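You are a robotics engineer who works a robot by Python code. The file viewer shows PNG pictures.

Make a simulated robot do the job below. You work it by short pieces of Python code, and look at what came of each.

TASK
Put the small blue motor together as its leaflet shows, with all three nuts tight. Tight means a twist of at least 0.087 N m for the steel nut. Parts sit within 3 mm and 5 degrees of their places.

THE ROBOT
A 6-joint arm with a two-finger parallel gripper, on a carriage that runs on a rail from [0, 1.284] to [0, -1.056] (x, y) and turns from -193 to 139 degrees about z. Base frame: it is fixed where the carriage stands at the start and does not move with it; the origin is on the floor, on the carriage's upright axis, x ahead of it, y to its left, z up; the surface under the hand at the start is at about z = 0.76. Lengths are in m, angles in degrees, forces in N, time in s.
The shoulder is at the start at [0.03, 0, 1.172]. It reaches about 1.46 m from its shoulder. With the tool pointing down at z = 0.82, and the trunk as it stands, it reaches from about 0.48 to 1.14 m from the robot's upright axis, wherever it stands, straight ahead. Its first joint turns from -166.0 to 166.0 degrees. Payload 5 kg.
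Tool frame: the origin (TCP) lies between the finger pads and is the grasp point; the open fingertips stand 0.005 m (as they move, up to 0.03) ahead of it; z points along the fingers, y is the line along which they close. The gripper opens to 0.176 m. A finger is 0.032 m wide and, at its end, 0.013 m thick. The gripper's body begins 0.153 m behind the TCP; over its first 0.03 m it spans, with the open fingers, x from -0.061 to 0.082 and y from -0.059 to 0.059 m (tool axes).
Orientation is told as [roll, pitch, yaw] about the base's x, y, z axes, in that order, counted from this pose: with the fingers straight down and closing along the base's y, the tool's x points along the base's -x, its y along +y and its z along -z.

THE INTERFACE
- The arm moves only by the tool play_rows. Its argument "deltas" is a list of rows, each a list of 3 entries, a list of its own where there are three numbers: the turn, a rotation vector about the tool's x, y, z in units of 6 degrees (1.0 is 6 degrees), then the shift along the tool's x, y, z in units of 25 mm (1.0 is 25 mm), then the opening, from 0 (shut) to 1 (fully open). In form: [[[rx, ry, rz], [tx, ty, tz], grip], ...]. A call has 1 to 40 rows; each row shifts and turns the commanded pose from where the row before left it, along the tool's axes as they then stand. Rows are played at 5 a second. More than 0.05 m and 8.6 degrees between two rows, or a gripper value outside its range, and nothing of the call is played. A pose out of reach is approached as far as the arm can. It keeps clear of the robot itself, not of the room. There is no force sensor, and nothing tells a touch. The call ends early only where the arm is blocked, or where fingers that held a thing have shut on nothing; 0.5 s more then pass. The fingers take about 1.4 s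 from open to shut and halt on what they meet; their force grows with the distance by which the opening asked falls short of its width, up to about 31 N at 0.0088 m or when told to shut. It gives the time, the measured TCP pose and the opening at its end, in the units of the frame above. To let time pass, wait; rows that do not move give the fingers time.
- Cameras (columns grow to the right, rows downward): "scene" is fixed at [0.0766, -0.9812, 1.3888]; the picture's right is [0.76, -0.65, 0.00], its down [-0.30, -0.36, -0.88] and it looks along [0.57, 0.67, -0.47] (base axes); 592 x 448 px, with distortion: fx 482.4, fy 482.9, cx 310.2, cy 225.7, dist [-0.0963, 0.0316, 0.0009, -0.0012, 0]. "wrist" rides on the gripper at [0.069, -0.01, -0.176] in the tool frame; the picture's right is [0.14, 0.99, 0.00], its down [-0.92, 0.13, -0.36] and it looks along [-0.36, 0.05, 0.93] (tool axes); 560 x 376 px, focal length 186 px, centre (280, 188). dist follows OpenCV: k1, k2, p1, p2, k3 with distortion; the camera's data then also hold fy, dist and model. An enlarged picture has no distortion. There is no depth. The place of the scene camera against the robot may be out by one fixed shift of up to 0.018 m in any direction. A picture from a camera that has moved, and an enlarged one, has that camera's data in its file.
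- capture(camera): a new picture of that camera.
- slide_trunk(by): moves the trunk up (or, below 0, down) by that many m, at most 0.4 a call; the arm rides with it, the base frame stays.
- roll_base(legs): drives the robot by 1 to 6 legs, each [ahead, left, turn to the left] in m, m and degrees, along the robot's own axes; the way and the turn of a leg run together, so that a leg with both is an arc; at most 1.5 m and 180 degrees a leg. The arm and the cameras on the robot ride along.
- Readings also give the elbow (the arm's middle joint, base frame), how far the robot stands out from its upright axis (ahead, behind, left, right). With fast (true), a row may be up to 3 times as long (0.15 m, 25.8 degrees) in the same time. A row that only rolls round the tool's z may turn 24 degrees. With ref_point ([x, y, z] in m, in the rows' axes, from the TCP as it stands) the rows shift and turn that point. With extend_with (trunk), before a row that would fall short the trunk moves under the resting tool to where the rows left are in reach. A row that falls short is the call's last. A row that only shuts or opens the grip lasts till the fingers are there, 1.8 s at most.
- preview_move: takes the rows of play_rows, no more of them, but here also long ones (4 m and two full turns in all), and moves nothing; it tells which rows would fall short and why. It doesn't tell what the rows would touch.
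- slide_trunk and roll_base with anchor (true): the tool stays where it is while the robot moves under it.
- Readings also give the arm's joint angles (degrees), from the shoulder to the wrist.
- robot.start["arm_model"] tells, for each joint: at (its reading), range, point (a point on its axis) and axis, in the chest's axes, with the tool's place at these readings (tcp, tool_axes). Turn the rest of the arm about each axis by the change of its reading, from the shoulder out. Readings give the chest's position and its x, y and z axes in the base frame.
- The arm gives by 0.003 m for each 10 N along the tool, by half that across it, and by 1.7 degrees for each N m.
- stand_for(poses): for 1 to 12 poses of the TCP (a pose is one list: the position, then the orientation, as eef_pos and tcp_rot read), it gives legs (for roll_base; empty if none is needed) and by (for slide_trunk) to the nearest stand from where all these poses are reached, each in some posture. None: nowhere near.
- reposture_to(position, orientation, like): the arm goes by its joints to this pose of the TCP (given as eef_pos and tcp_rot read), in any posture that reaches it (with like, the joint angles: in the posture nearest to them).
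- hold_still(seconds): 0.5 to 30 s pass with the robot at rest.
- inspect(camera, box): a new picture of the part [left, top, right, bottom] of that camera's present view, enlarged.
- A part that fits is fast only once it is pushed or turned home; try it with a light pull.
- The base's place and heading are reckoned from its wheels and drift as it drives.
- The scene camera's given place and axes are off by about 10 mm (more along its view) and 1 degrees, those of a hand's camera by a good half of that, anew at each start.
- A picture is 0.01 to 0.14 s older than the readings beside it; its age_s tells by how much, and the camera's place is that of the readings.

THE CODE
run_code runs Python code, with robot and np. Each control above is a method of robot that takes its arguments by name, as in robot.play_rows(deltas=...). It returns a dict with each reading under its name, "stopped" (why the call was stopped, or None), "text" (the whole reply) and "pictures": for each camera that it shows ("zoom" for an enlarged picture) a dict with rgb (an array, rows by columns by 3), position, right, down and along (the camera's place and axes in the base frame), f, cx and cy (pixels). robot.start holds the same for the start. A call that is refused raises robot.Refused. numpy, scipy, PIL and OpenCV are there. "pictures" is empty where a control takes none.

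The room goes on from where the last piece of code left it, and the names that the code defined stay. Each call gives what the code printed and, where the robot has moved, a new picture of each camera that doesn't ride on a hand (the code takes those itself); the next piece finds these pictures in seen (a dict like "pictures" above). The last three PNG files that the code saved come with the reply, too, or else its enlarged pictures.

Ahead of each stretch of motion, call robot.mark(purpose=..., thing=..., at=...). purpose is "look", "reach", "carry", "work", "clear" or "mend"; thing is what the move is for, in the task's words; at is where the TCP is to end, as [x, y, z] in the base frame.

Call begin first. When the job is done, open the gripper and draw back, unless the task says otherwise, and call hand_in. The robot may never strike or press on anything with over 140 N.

Request:
begin()

```text
The code runs in /workdir/runs/start0.
t: 0.0
eef_pos: [0.4362, -0.7114, 1.1512]
tcp_rot: [0.0, 0.0, 0.0]
finger_gap: 0.1762
joint angles: [60.2, 33.4, 0.0, 88.1, 0.0, 58.6, -60.2]
elbow: [0.2258, -0.3431, 1.691]
trunk travel left (down, up): [-0.139, 0.211]
robot x, y, heading: [0.0012, 0.0001, -0.0]
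stands out: [0.503, 0.247, 1.514, 1.286]
chest position: [-0.0004, 0.0005, 1.1726]
chest axes: [[1.0, 0.0, 0.0], [0.0, 1.0, 0.0], [0.0, 0.0, 1.0]]
at 0 s; pictures: scene
```

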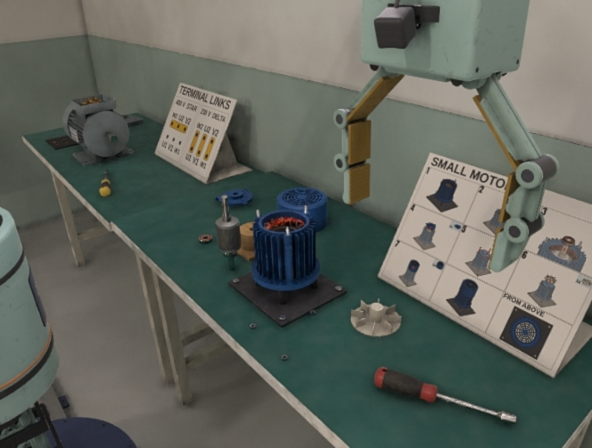

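```python
from PIL import Image
import json
def save(p,name,scale=1):
    im=Image.fromarray(p['rgb'])
    if scale!=1: im=im.resize((int(im.width*scale),int(im.height*scale)),Image.LANCZOS)
    im.save(name)
for k,v in robot.start.items():
    if k not in('pictures',): print(k,v)
p=robot.start['pictures']['scene']
print({k:v for k,v in p.items() if k!='rgb'})
r=robot.inspect(camera='scene',box=[370,140,592,390]); save(r['pictures']['zoom'],'a.png')
print(r['text'], {k:v for k,v in r['pictures']['zoom'].items() if k!='rgb'}, r['pictures']['zoom']['rgb'].shape)
r=robot.inspect(camera='scene',box=[180,170,370,340]); save(r['pictures']['zoom'],'b.png')
r=robot.capture(camera='wrist'); save(r['pictures']['wrist'],'c.png',2)
print({k:v for k,v in r['pictures']['wrist'].items() if k!='rgb'})
```

```text
stopped None
text t: 0.0
eef_pos: [0.4362, -0.7114, 1.1512]
tcp_rot: [0.0, 0.0, 0.0]
finger_gap: 0.1762
joint angles: [60.2, 33.4, 0.0, 88.1, 0.0, 58.6, -60.2]
elbow: [0.2258, -0.3431, 1.691]
trunk travel left (down, up): [-0.139, 0.211]
robot x, y, heading: [0.0012, 0.0001, -0.0]
stands out: [0.503, 0.247, 1.514, 1.286]
chest position: [-0.0004, 0.0005, 1.1726]
chest axes: [[1.0, 0.0, 0.0], [0.0, 1.0, 0.0], [0.0, 0.0, 1.0]]
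t 0.0
eef_pos [0.4362, -0.7114, 1.1512]
tcp_rot [0.0, 0.0, 0.0]
finger_gap 0.1762
joint angles [60.2, 33.4, 0.0, 88.1, 0.0, 58.6, -60.2]
elbow [0.2258, -0.3431, 1.691]
trunk travel left (down, up) [-0.139, 0.211]
robot x, y, heading [0.0012, 0.0001, -0.0]
stands out [0.503, 0.247, 1.514, 1.286]
chest position [-0.0004, 0.0005, 1.1726]
chest axes [[1.0, 0.0, 0.0], [0.0, 1.0, 0.0], [0.0, 0.0, 1.0]]
arm_model {'at': [60.23, 33.37, 0.0, 88.07, -0.01, 58.56, -60.23], 'range': [[-164.0, 164.0], [-84.0, 118.0], [0.0, 0.0], [2.0, 147.0], [-164.0, 164.0], [-115.0, 115.0], [-172.0, 172.0]], 'point': [[0.03, 0.0, -0.178], [0.03, 0.0, 0.0], [0.0832, -0.093, 0.1628], [0.2261, -0.3428, 0.5178], [0.3015, -0.4746, 0.4776], [0.4371, -0.7115, 0.3108], [0.437, -0.7115, 0.2408]], 'axis': [[0.0, 0.0, -1.0], [0.868, 0.4966, 0.0], [0.0, 0.0, 0.0], [0.868, 0.4966, 0.0], [0.4237, -0.7405, -0.5216], [0.868, 0.4966, -0.0001], [-0.0001, -0.0001, -1.0]], 'slides': [False, False, False, False, False, False, False], 'tcp': [0.437, -0.7115, -0.0222], 'tool_axes': [[-1.0, -0.0001, 0.0001], [-0.0001, 1.0, -0.0001], [-0.0001, -0.0001, -1.0]]}
{'position': array([ 0.0766, -0.9812,  1.3888]), 'right': array([ 0.7601, -0.6498,  0.    ]), 'down': array([-0.3044, -0.356 , -0.8835]), 'along': array([ 0.5741,  0.6716, -0.4684]), 'f': 482.4, 'cx': 310.2, 'cy': 225.7, 'fy': 482.9, 'dist': array([-0.0963,  0.0316,  0.0009, -0.0012,  0.    ]), 'model': 'radial', 'age_s': 0.022}
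1.73 times; it has an f, cx and cy of its own {'position': array([ 0.0766, -0.9812,  1.3888]), 'right': array([ 0.7601, -0.6498,  0.    ]), 'down': array([-0.3044, -0.356 , -0.8835]), 'along': array([ 0.5741,  0.6716, -0.4684]), 'f': 836.2, 'cx': 24.2, 'cy': 154.0, 'age_s': 0.022} (450, 592, 3)
{'position': array([ 0.3694, -0.7219,  1.3257]), 'right': array([-0.1381,  0.9904, -0.0011]), 'down': array([0.9227, 0.129 , 0.3632]), 'along': array([ 0.3599,  0.0491, -0.9317]), 'f': 185.9, 'cx': 280.0, 'cy': 188.0, 'age_s': 0.025}
at 0 s; pictures: a.png, b.png, c.png
```

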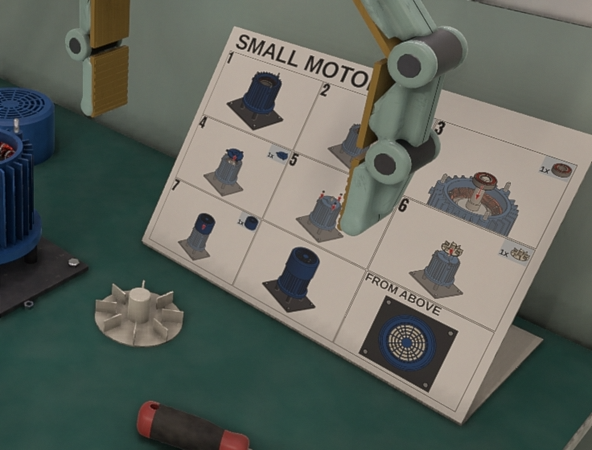

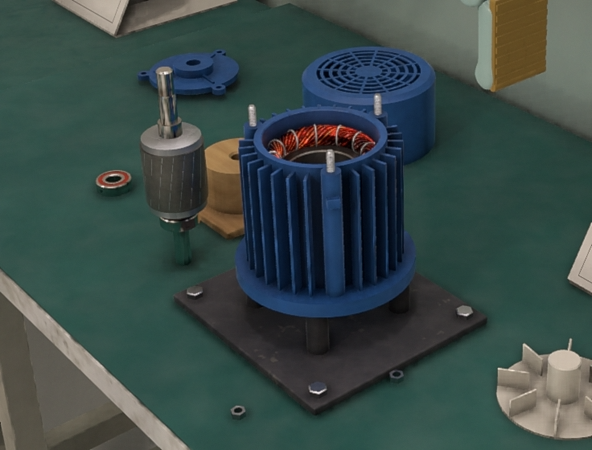

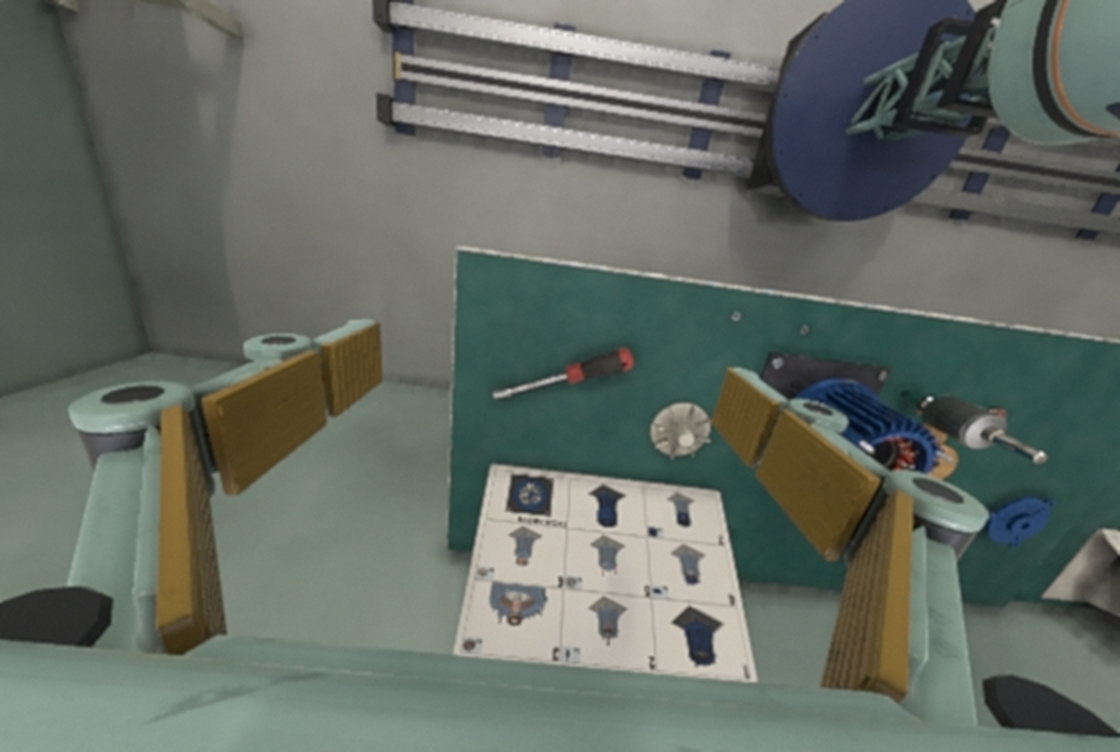

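```python
def zoom(cam,box,name=None,scale=1,rot=0):
    r=robot.inspect(camera=cam,box=[int(b) for b in box]); p=r['pictures']['zoom']
    if name:
        im=Image.fromarray(p['rgb'])
        if scale!=1: im=im.resize((int(im.width*scale),int(im.height*scale)),Image.LANCZOS)
        if rot: im=im.rotate(rot,expand=True)
        im.save(name)
    return p
zoom('wrist',[220,225,385,345],'a.png',2,180)
zoom('scene',[520,205,592,325],'b.png',2)
zoom('scene',[385,160,500,320],'c.png',2)
```

```text
at 0 s; pictures: a.png, b.png, c.png
```

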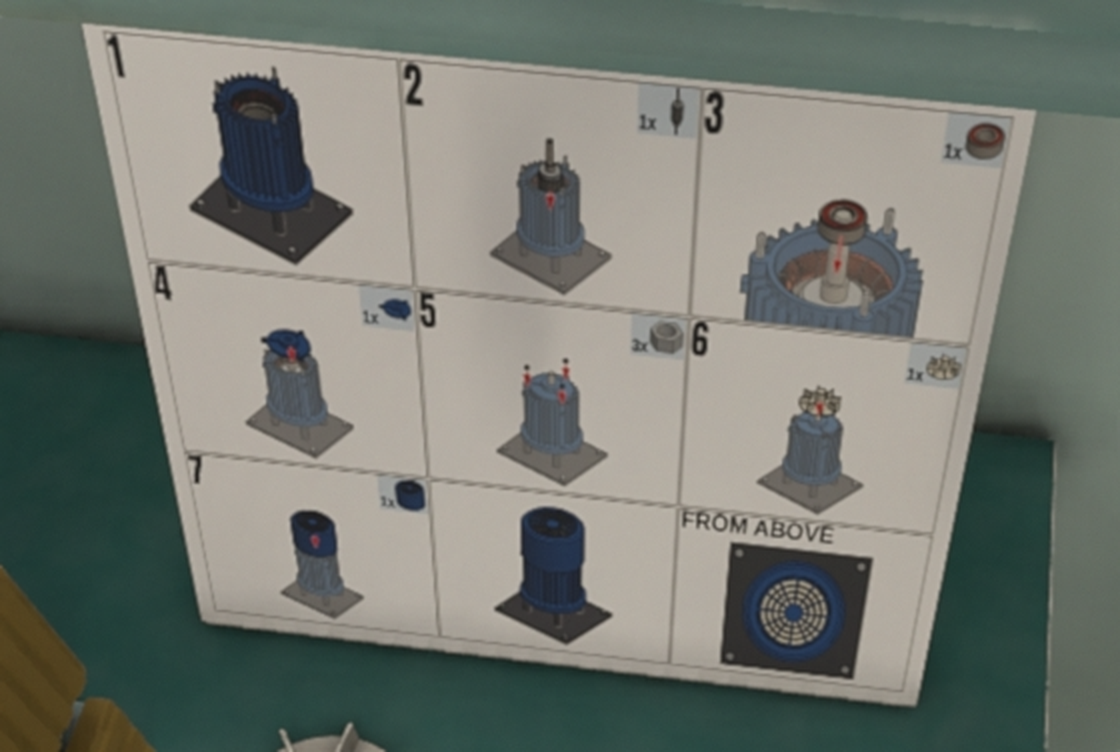

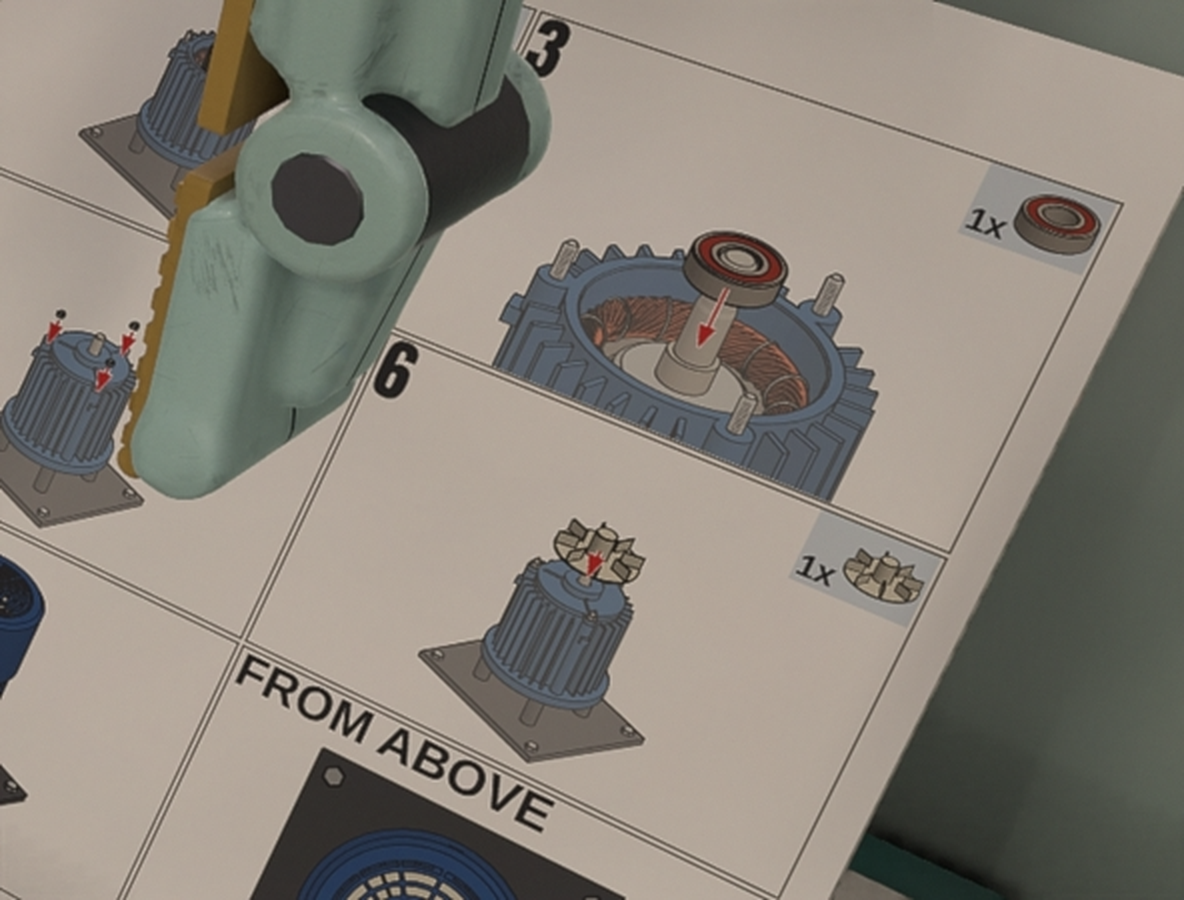

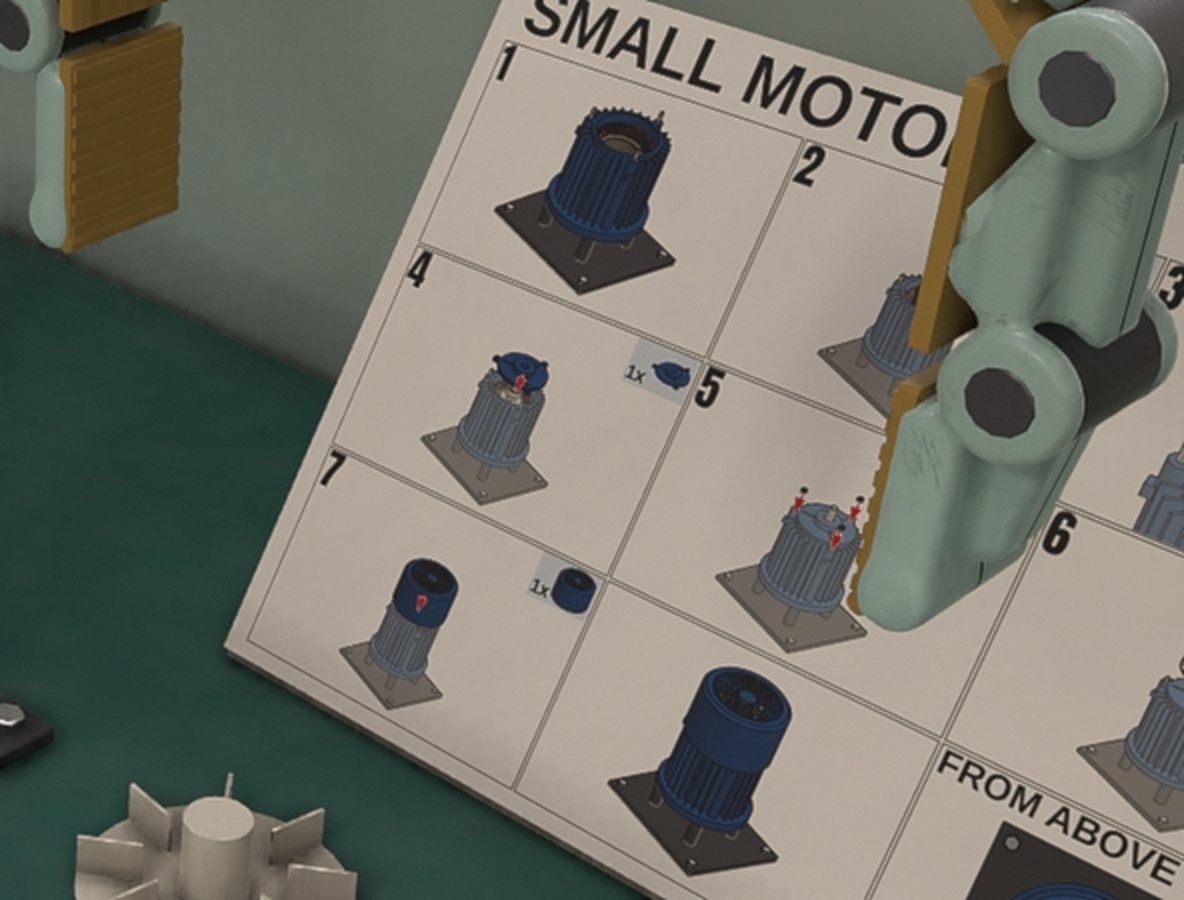

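```python
zoom('scene',[190,180,290,275],'a.png',2)
zoom('scene',[240,290,340,370],'b.png',2)
zoom('scene',[240,180,340,260],'c.png',2)
```

```text
at 0 s; pictures: a.png, b.png, c.png
```

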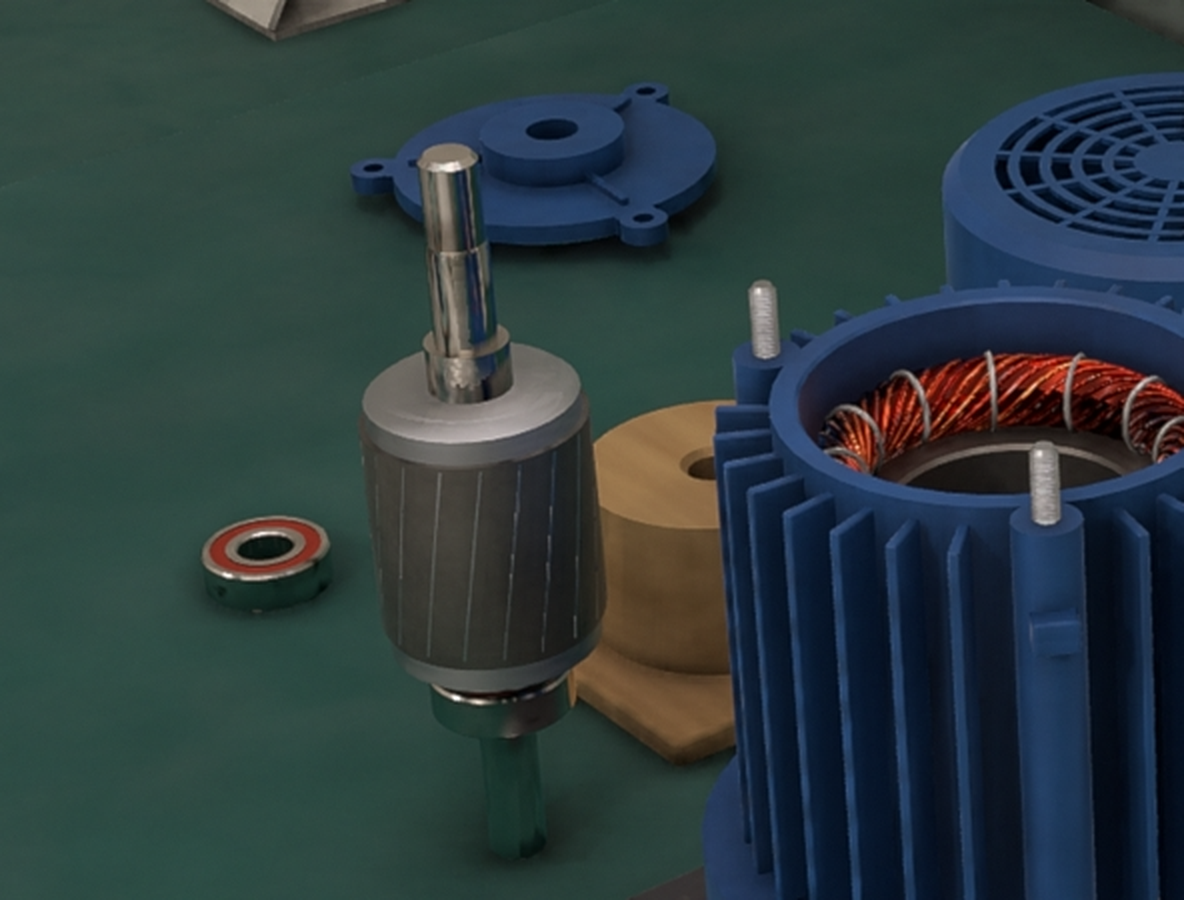

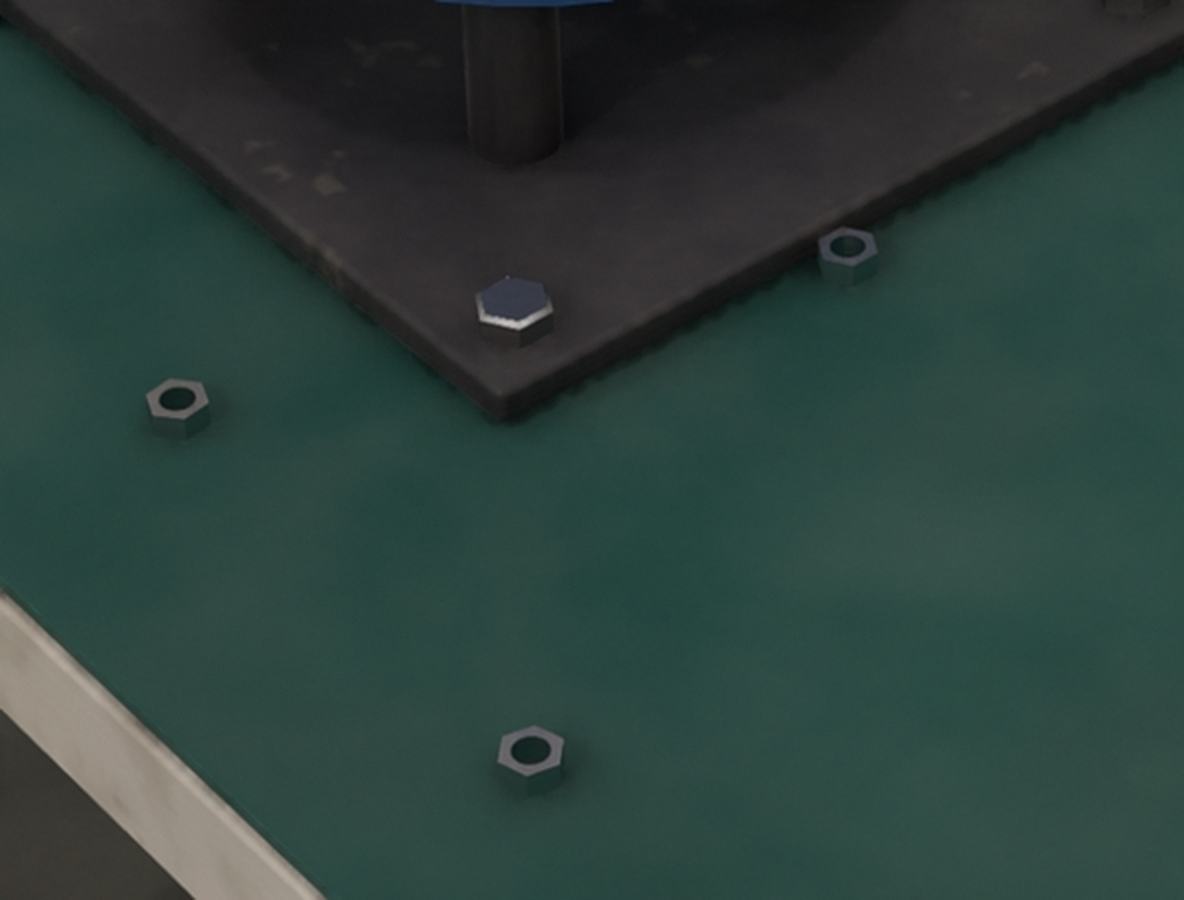

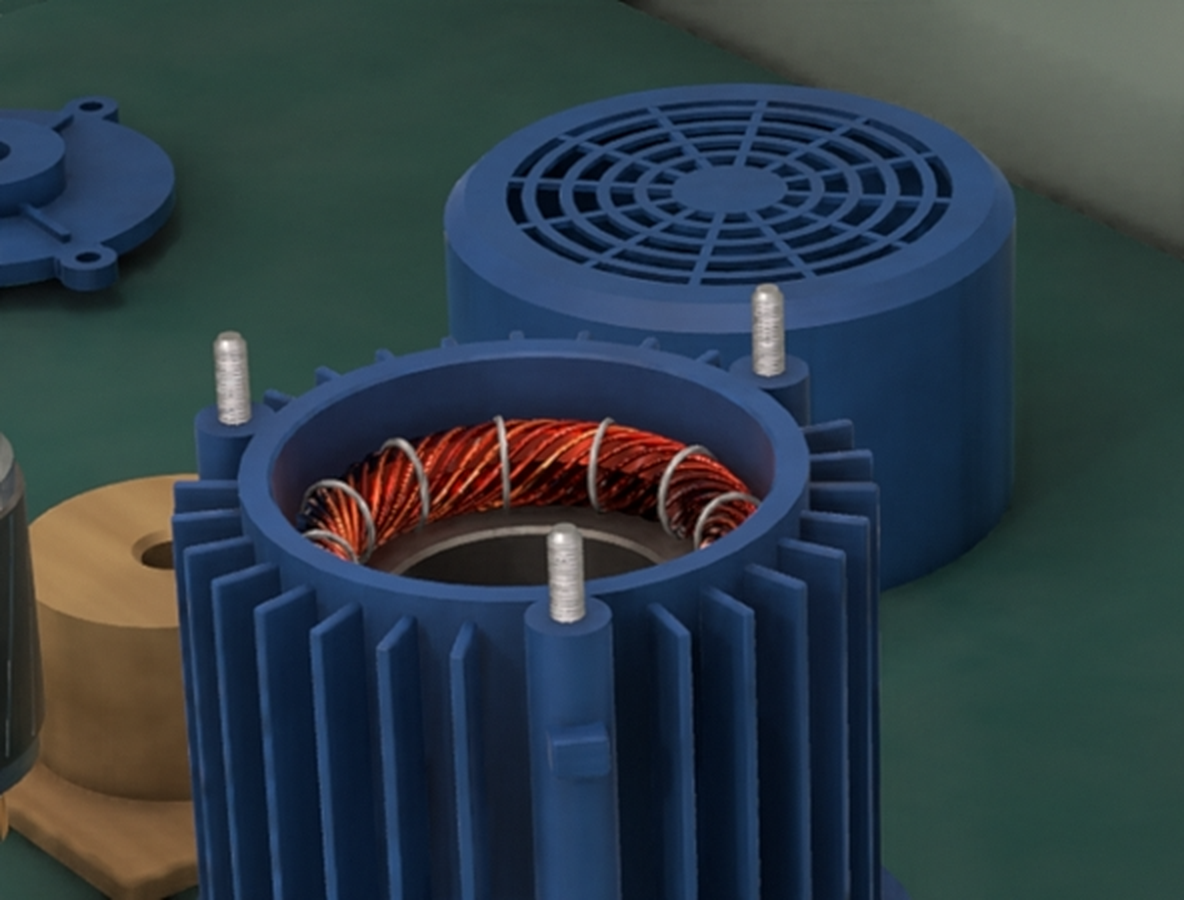

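```python
zoom('wrist',[340,140,450,220],'a.png',2)
zoom('wrist',[430,180,550,280],'b.png',2)
zoom('wrist',[235,160,365,235],'c.png',2)
```

```text
at 0 s; pictures: a.png, b.png, c.png
```

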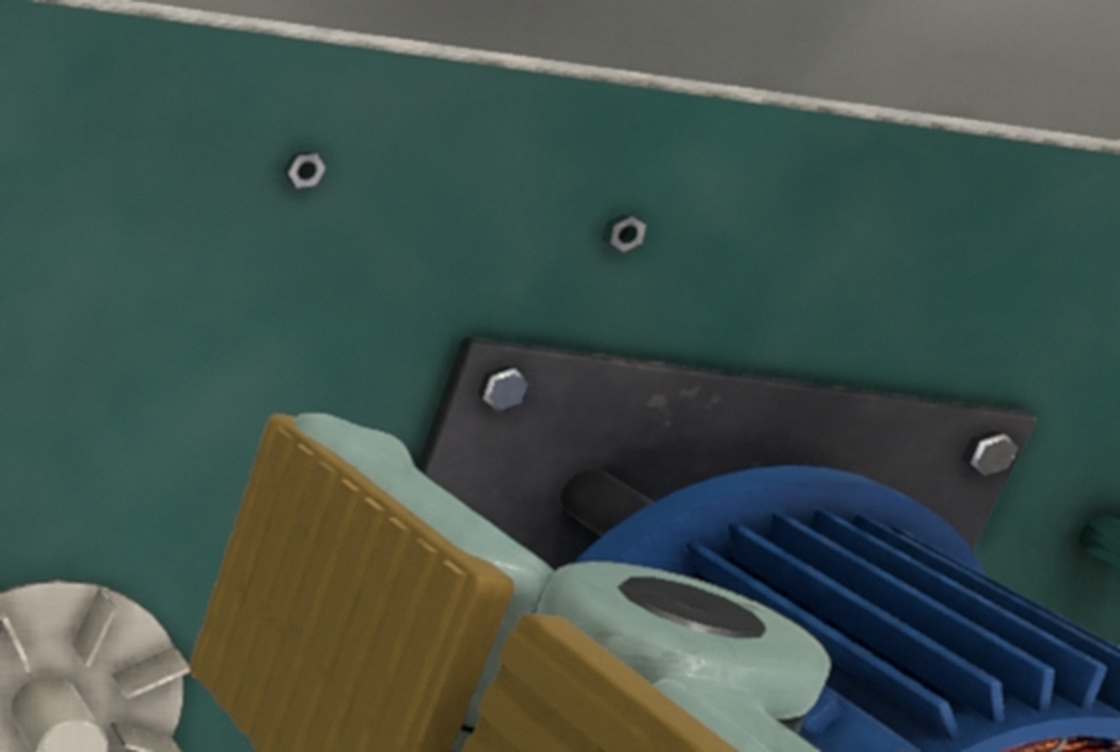

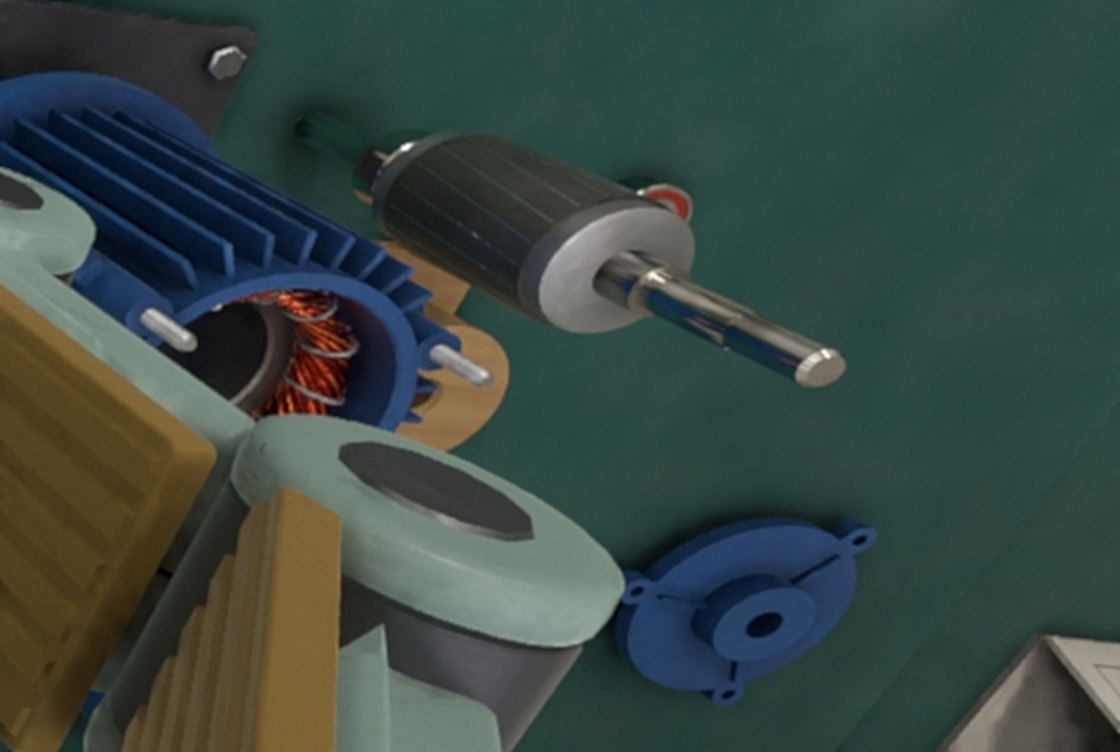

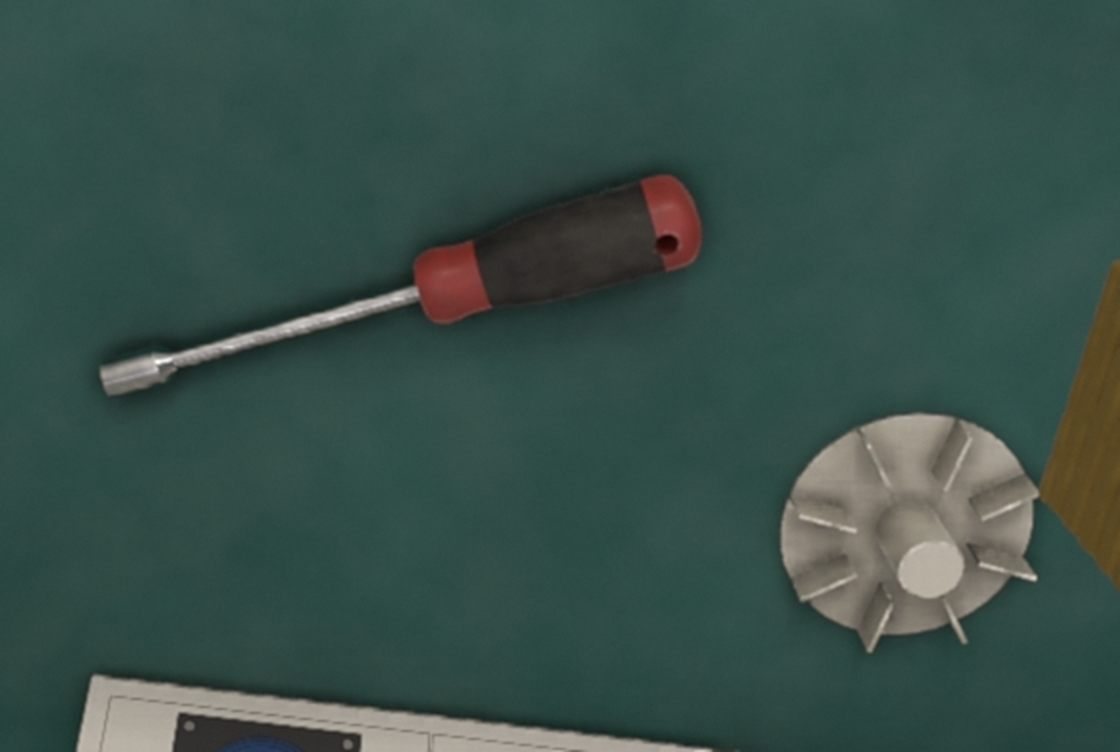

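```python
import cv2, pickle
from scipy.spatial.transform import Rotation as Rot
from scipy.optimize import least_squares
np.set_printoptions(precision=4,suppress=True,linewidth=160)
def ray(p,u,v):
    d=p['along']+p['right']*(u-p['cx'])/p['f']+p['down']*(v-p['cy'])/p['f']
    return np.array(p['position']),d/np.linalg.norm(d)
def onz(p,u,v,z):
    o,d=ray(p,u,v); return o+d*(z-o[2])/d[2]
def tri(rs):
    A=np.zeros((3,3));b=np.zeros(3)
    for o,d in rs:
        M=np.eye(3)-np.outer(d,d);A+=M;b+=M@o
    x=np.linalg.solve(A,b)
    return x,[round(1000*np.linalg.norm(np.cross(x-o,d)),2) for o,d in rs]
s1=zoom('scene',[190,180,290,275]);s2=zoom('scene',[240,290,340,370]);s3=zoom('scene',[240,180,340,260])
w1=zoom('wrist',[340,140,450,220]);w2=zoom('wrist',[430,180,550,280]);w3=zoom('wrist',[235,160,365,235])
for p in (s1,s2,s3,w1,w2,w3): print(p['f'],p['cx'],p['cy'],p['rgb'].shape)
h=lambda u,v:(u/2,v/2)
for n,a,ua,b,ub in [('nutA',s2,(531,750),w1,(307,171)),('nutB',s2,(177,398),w1,(628,234)),('bolt1',s2,(514,298),w1,(507,388)),
  ('shafttop',s1,(448,155),w2,(823,368)),('shield',s1,(552,129),w2,(765,625)),('studL',s1,(762,284),w2,(485,378)),('studF',s1,(1043,446),w2,(188,343)),
  ('ear1',s1,(373,167),w2,(860,540)),('ear2',s1,(646,90),w2,(729,694)),('ear3',s1,(644,217),w2,(637,591)),('rotorfoot',s1,(518,843),w2,(312,128))]:
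    print(n,*tri([ray(a,*h(*ua)),ray(b,*h(*ub))]))
print('nutC',onz(s2,*h(847,246),.765),'bearing',onz(s1,*h(265,546),.77),'fan',onz(w3,*h(907,524),.762),'cowl',onz(s3,*h(730,187),.82))
print('driver',onz(w3,*h(105,380),.77),onz(w3,*h(700,220),.775))
```

```text
2275.7 628.8 216.9 (450, 592, 3)
2677.4 409.0 -357.1 (450, 592, 3)
2710.1 409.9 257.4 (450, 592, 3)
873.6 -260.5 225.6 (376, 560, 3)
698.9 -492.8 30.1 (376, 560, 3)
800.7 193.8 147.1 (376, 560, 3)
nutA [ 0.4525 -0.4606  0.7914] [np.float64(7.84), np.float64(7.84)]
nutB [ 0.4561 -0.3594  0.797 ] [np.float64(7.26), np.float64(7.26)]
bolt1 [ 0.5072 -0.3864  0.8081] [np.float64(7.82), np.float64(7.82)]
shafttop [ 0.5216 -0.1902  0.9877] [np.float64(3.77), np.float64(3.77)]
shield [0.7051 0.075  0.8522] [np.float64(5.9), np.float64(5.9)]
studL [ 0.5404 -0.2779  0.9837] [np.float64(4.48), np.float64(4.48)]
studF [ 0.544  -0.3638  0.9799] [np.float64(5.56), np.float64(5.56)]
ear1 [0.6658 0.1107 0.8391] [np.float64(5.55), np.float64(5.55)]
ear2 [0.7453 0.0869 0.8492] [np.float64(6.04), np.float64(6.04)]
ear3 [0.7028 0.0259 0.8423] [np.float64(6.3), np.float64(6.3)]
rotorfoot [ 0.5288 -0.1751  0.8038] [np.float64(6.94), np.float64(6.94)]
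nutC [ 0.5977 -0.3799  0.765 ] bearing [0.5826 0.0344 0.77  ] fan [ 0.6561 -0.4728  0.762 ] cowl [ 0.8715 -0.0164  0.82  ]
driver [ 0.6337 -0.7943  0.77  ] [ 0.5379 -0.5847  0.775 ]
at 0 s; pictures: 017_zoom.png, 018_zoom.png, 019_zoom.png
```

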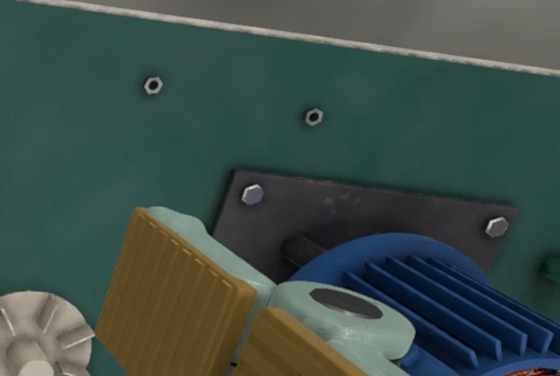

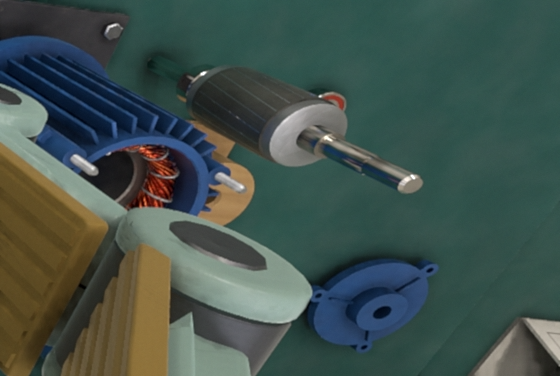

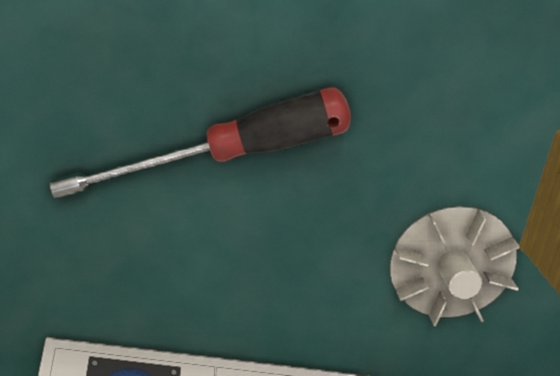

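```python
import time
R0=np.diag([-1.,1,-1])
def Rof(rpy): return Rot.from_euler('xyz',rpy,degrees=True).as_matrix()@R0
def rpyof(R): return Rot.from_matrix(R@R0).as_euler('xyz',degrees=True)
last=robot.start
VIEWS={}
def mosaic(cam,name,box=None,Z=6):
    base=robot.capture(camera=cam)['pictures'][cam]
    H,W=base['rgb'].shape[:2]
    if box is None: box=[0,0,W,H]
    f=base['f']*Z; cx=(base['cx']-box[0])*Z; cy=(base['cy']-box[1])*Z
    w,hh=int((box[2]-box[0])*Z),int((box[3]-box[1])*Z)
    acc=np.zeros((hh,w,3),np.float32); wt=np.zeros((hh,w),np.float32)
    tw,th=int(W/Z),int(H/Z)
    nx=max(1,int(np.ceil((box[2]-box[0]-tw)/(tw-6)))+1); ny=max(1,int(np.ceil((box[3]-box[1]-th)/(th-6)))+1)
    for y in np.linspace(box[1],box[3]-th,ny):
        for x in np.linspace(box[0],box[2]-tw,nx):
            x=int(max(0,x));y=int(max(0,y))
            p=zoom(cam,[x,y,x+tw,y+th])
            s=f/p['f']; M=np.array([[s,0,cx-s*p['cx']+.5*s-.5],[0,s,cy-s*p['cy']+.5*s-.5]])
            m=np.zeros(p['rgb'].shape[:2],np.float32); m[2:-2,2:-2]=1
            m=cv2.warpAffine(m,M,(w,hh)); acc+=cv2.warpAffine(p['rgb'].astype(np.float32),M,(w,hh),flags=cv2.INTER_CUBIC)*m[...,None]; wt+=m
    v=dict(cam=cam,rgb=np.clip(acc/np.maximum(wt,1e-6)[...,None],0,255).astype(np.uint8),f=f,cx=cx,cy=cy,
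           position=base['position'],right=base['right'],down=base['down'],along=base['along'],
           P=np.array(last['eef_pos']),rpy=np.array(last['tcp_rot']),gap=last['finger_gap'],q=last['joint angles'])
    VIEWS[name]=v; return v
t0=time.time()
v=mosaic('wrist','w0',[130,130,560,300]); print(time.time()-t0)
save(v,'a.png',.6)
v=mosaic('scene','s0',[185,175,410,370]); print(time.time()-t0)
save(v,'b.png',1)
print(robot.capture(camera='wrist').keys())
```

```text
8.783493518829346
16.950532913208008
dict_keys(['stopped', 'text', 'taken', 'pictures'])
at 0 s; pictures: a.png, b.png
```

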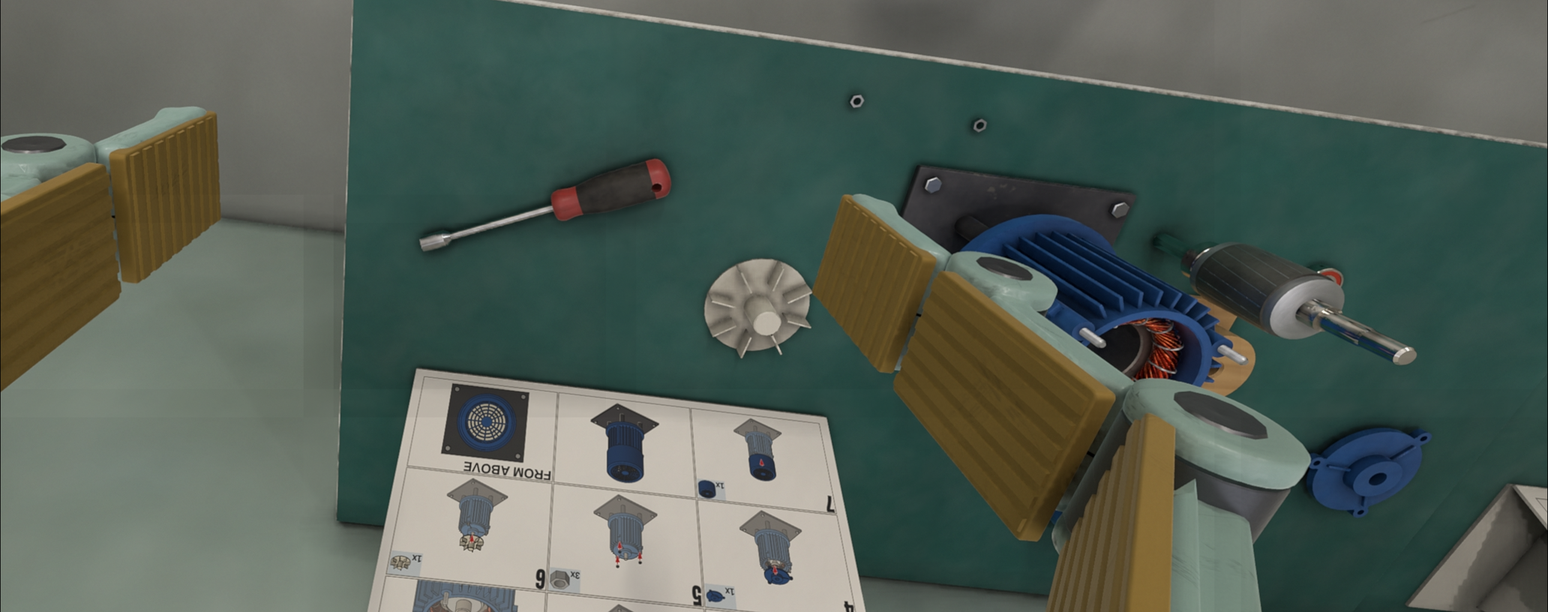

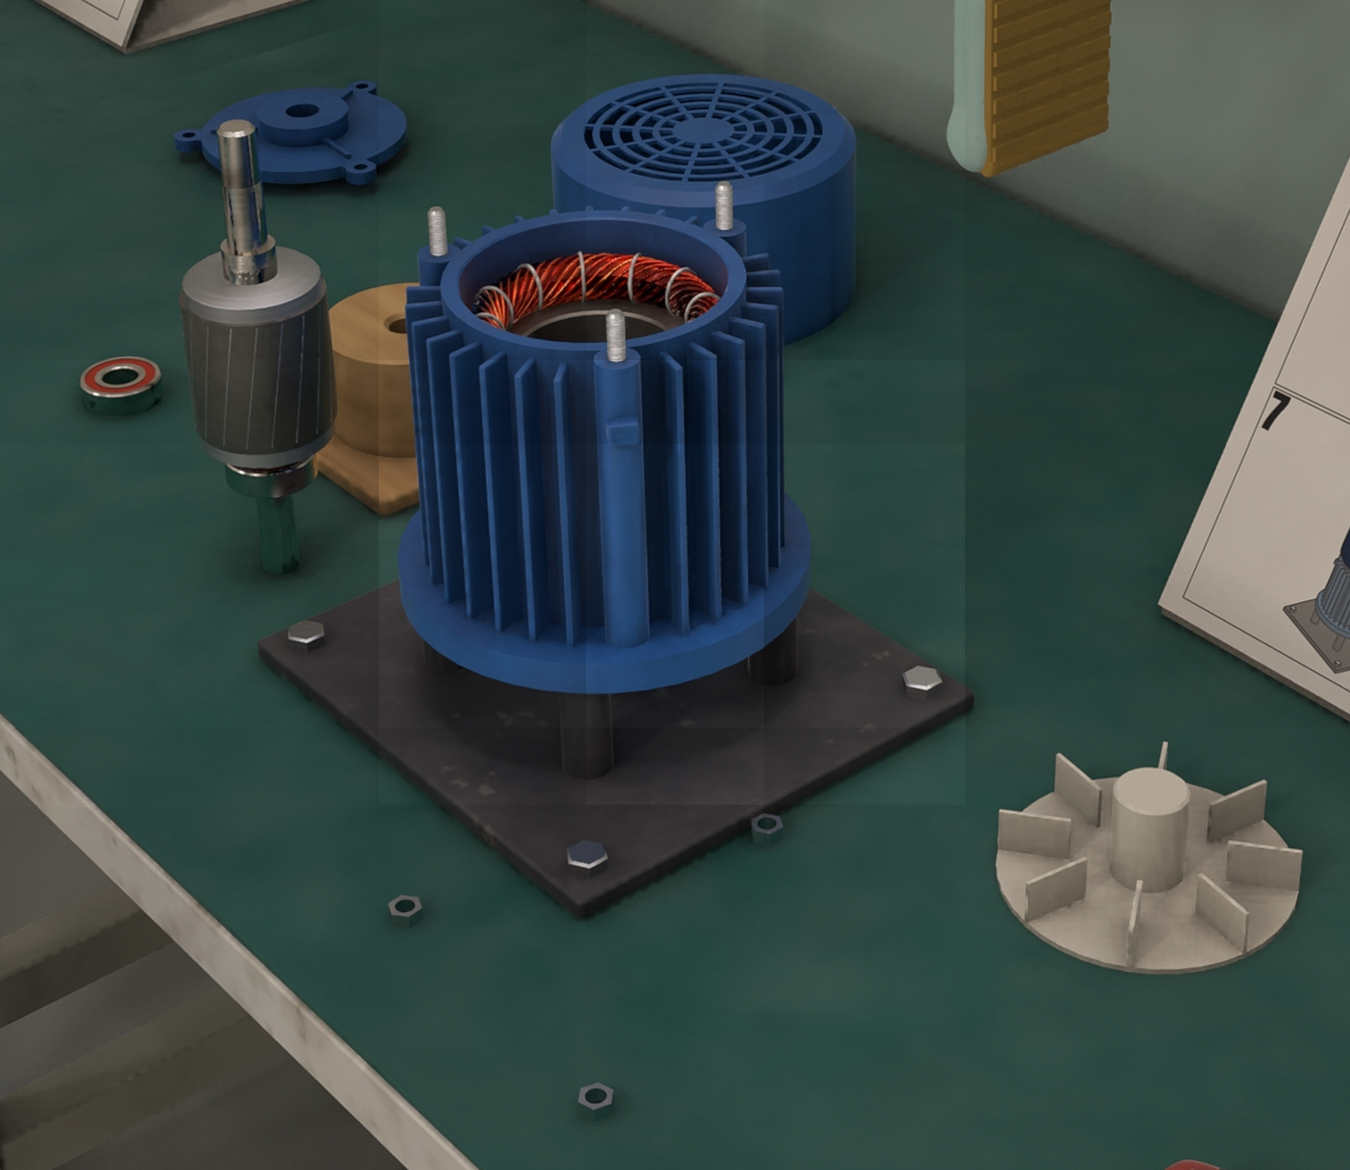

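```python
from scipy.spatial.transform import Slerp
CMD=dict(P=np.array(robot.start['eef_pos']),R=Rof([0,0,0]),g=1.0,yaw=0.0)
GM=0.176
def show(r):
    print('t',r.get('t'),'pos',r['eef_pos'],'rot',r['tcp_rot'],'gap',r['finger_gap'],'q',r['joint angles'],'stopped',r['stopped'],
          '| err mm',np.round(1000*(np.array(r['eef_pos'])-CMD['P']),1))
def rows_from(poses):
    P,R=CMD['P'].copy(),CMD['R'].copy(); rows=[]
    for p,Rn,g in poses:
        rv=Rot.from_matrix(R.T@Rn).as_rotvec(degrees=True)
        rows.append([[float(a) for a in rv/6],[float(a) for a in R.T@(p-P)/.025],float(np.clip(g,0,1))]); P,R=p,Rn
    return rows
def play(poses,quiet=False):
    global last
    for i in range(0,len(poses),40):
        ch=poses[i:i+40]
        r=robot.play_rows(deltas=rows_from(ch)); last=r
        CMD.update(P=ch[-1][0].copy(),R=ch[-1][1].copy(),g=ch[-1][2])
        if r['stopped']:
            print('STOPPED',r['text']); break
    if not quiet or r['stopped']: show(r)
    return r
def plan(wps,v=.03,w=7.5,blend=.03,acc=.012,vend=None):
    # wps: (pos, yaw, gap[m] or None[, (roll,pitch)]); smooth corners, ramped speed
    t0=CMD.get('tilt',(0,0))
    X=[np.r_[CMD['P'],CMD['yaw'],CMD['g'],t0]]
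    for wp in wps:
        p,y,g=wp[:3]
        X.append(np.r_[p,X[-1][3] if y is None else y,X[-1][4] if g is None else g/GM,wp[3] if len(wp)>3 else X[-1][5:7]])
    X=np.array(X); D=[X[0]]
    def seg(a,b): return [a+(b-a)*t for t in np.linspace(0,1,61)[1:]]
    for i in range(1,len(X)-1):
        la=np.linalg.norm(X[i,:3]-X[i-1,:3]); lb=np.linalg.norm(X[i+1,:3]-X[i,:3])
        a=X[i]+(X[i-1]-X[i])*min(.49,blend/max(la,1e-9)); b=X[i]+(X[i+1]-X[i])*min(.49,blend/max(lb,1e-9))
        D+=seg(D[-1],a); D+=[(1-t)**2*a+2*t*(1-t)*X[i]+t*t*b for t in np.linspace(0,1,31)[1:]]
    D+=seg(D[-1],X[-1]); D=np.array(D); dd=np.diff(D,axis=0)
    ds=np.maximum(np.linalg.norm(dd[:,:3],axis=1),np.linalg.norm(dd[:,[3,5,6]],axis=1)*v/w)+1e-9; s=np.r_[0,np.cumsum(ds)]; L=s[-1]
    n=1
    while True:
        k=np.arange(n); st=np.minimum(v,np.minimum(acc*(k+1),(vend or acc*.5)+acc*(n-1-k)))
        if st.sum()>=L: break
        n+=1
    ss=np.cumsum(st)*L/st.sum(); out=[]
    for q in ss:
        x=np.array([np.interp(q,s,D[:,j]) for j in range(7)])
        out.append((x[:3],Rot.from_rotvec([x[5],x[6],0],degrees=True).as_matrix()@Rof([0,0,x[3]]),x[4]))
    return out,X[-1]
def go(wps,quiet=False,**k):
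    out,x=plan(wps,**k); r=play(out,quiet); CMD['yaw']=x[3]; CMD['tilt']=tuple(x[5:7]); return r
def grip(gap,n=1,quiet=False): return play([(CMD['P'],CMD['R'],gap/GM)]*n,quiet)
def mark(p,t,at): robot.mark(purpose=p,thing=t,at=[float(a) for a in at])
print(robot.preview_move(deltas=rows_from(plan([([.55,-.13,1.05],53,.05)])[0]))['text'])
mark('reach','rotor',[.55,-.13,.97])
r=go([([.485,-.48,1.12],20,.11)])
print(r['text'],r['pictures'].keys())
v=mosaic('wrist','w1',[110,90,500,310]); save(v,'a.png',.66)
```

```text
every row is in reach
t 2.4 pos [0.4871, -0.4781, 1.117] rot [-0.1, 0.1, 19.8] gap 0.1117 q [46.3, 23.2, 0.0, 111.9, -0.1, 44.9, -66.0] stopped None | err mm [ 2.1  1.9 -3. ]
t: 2.4
eef_pos: [0.4871, -0.4781, 1.117]
tcp_rot: [-0.1, 0.1, 19.8]
finger_gap: 0.1117
joint angles: [46.3, 23.2, 0.0, 111.9, -0.1, 44.9, -66.0]
elbow: [0.2331, -0.2153, 1.7535]
joints allow a turn about the tool's z of: [240.0, -100.0]
trunk travel left (down, up): [-0.139, 0.211]
robot x, y, heading: [0.0012, 0.0001, -0.0]
stands out: [0.558, 0.247, 1.514, 1.286]
chest position: [-0.0003, 0.0006, 1.1726]
chest axes: [[1.0, 0.0, -0.0001], [0.0, 1.0, -0.0001], [0.0001, 0.0001, 1.0]] dict_keys([])
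at 2 s; pictures: scene, a.png
```

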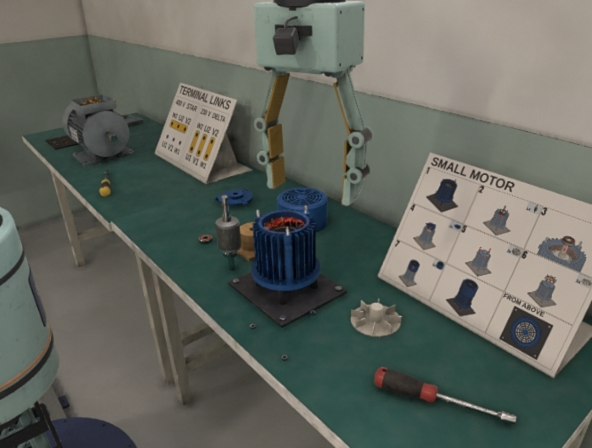

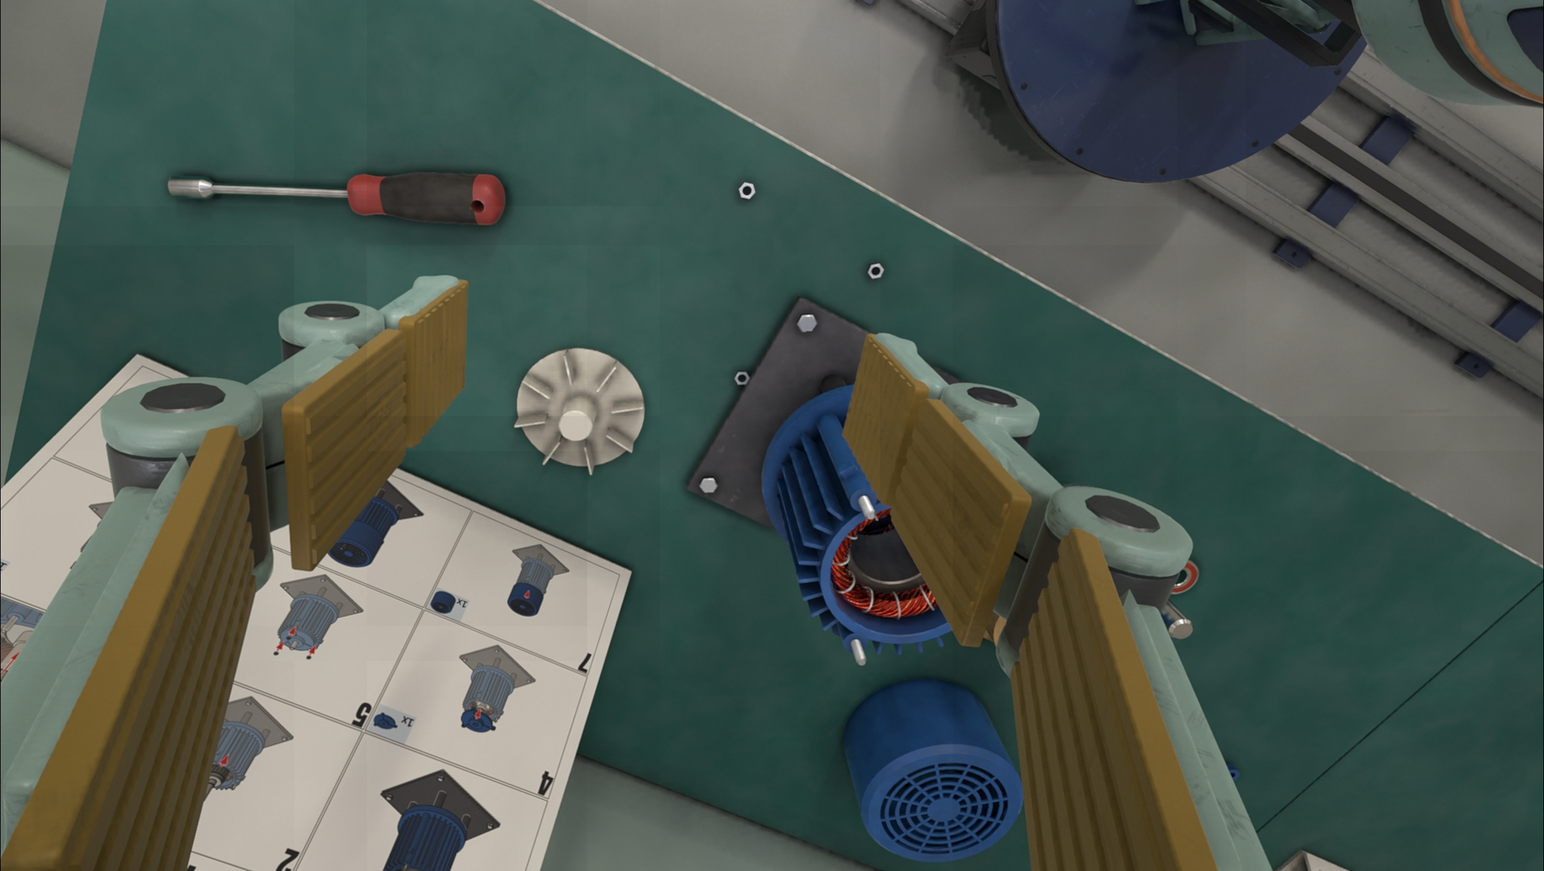

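```python
def Rc(v): return np.array([v['right'],v['down'],v['along']]).T
for n in('w0','w1'):
    v=VIEWS[n]; R=Rof(v['rpy']); print(n,R.T@(v['position']-v['P']),'\n',R.T@Rc(v))
for i in range(3):
    p=robot.capture(camera='wrist')['pictures']['wrist']; print(p['position'],p['along'],p['right'])
zoom('scene',[470,175,545,290],'a.png',2)
zoom('scene',[490,285,560,365],'b.png',2)
v=mosaic('scene','s1',[245,110,385,215]); save(v,'c.png',1.5)
```

```text
w0 [ 0.0668 -0.0105 -0.1745] 
 [[ 0.1381 -0.9227 -0.3599]
 [ 0.9904  0.129   0.0491]
 [ 0.0011 -0.3632  0.9317]]
w1 [ 0.0697 -0.011  -0.1768] 
 [[ 0.1364 -0.9232 -0.3595]
 [ 0.9907  0.1274  0.0486]
 [ 0.0009 -0.3627  0.9319]]
[ 0.4254 -0.5117  1.2939] [ 0.3208  0.1654 -0.9326] [-0.4639  0.8859 -0.0024]
[ 0.4254 -0.5117  1.2939] [ 0.3208  0.1654 -0.9326] [-0.4639  0.8859 -0.0024]
[ 0.4254 -0.5117  1.2939] [ 0.3208  0.1654 -0.9326] [-0.4639  0.8859 -0.0024]
at 2 s; pictures: a.png, b.png, c.png
```

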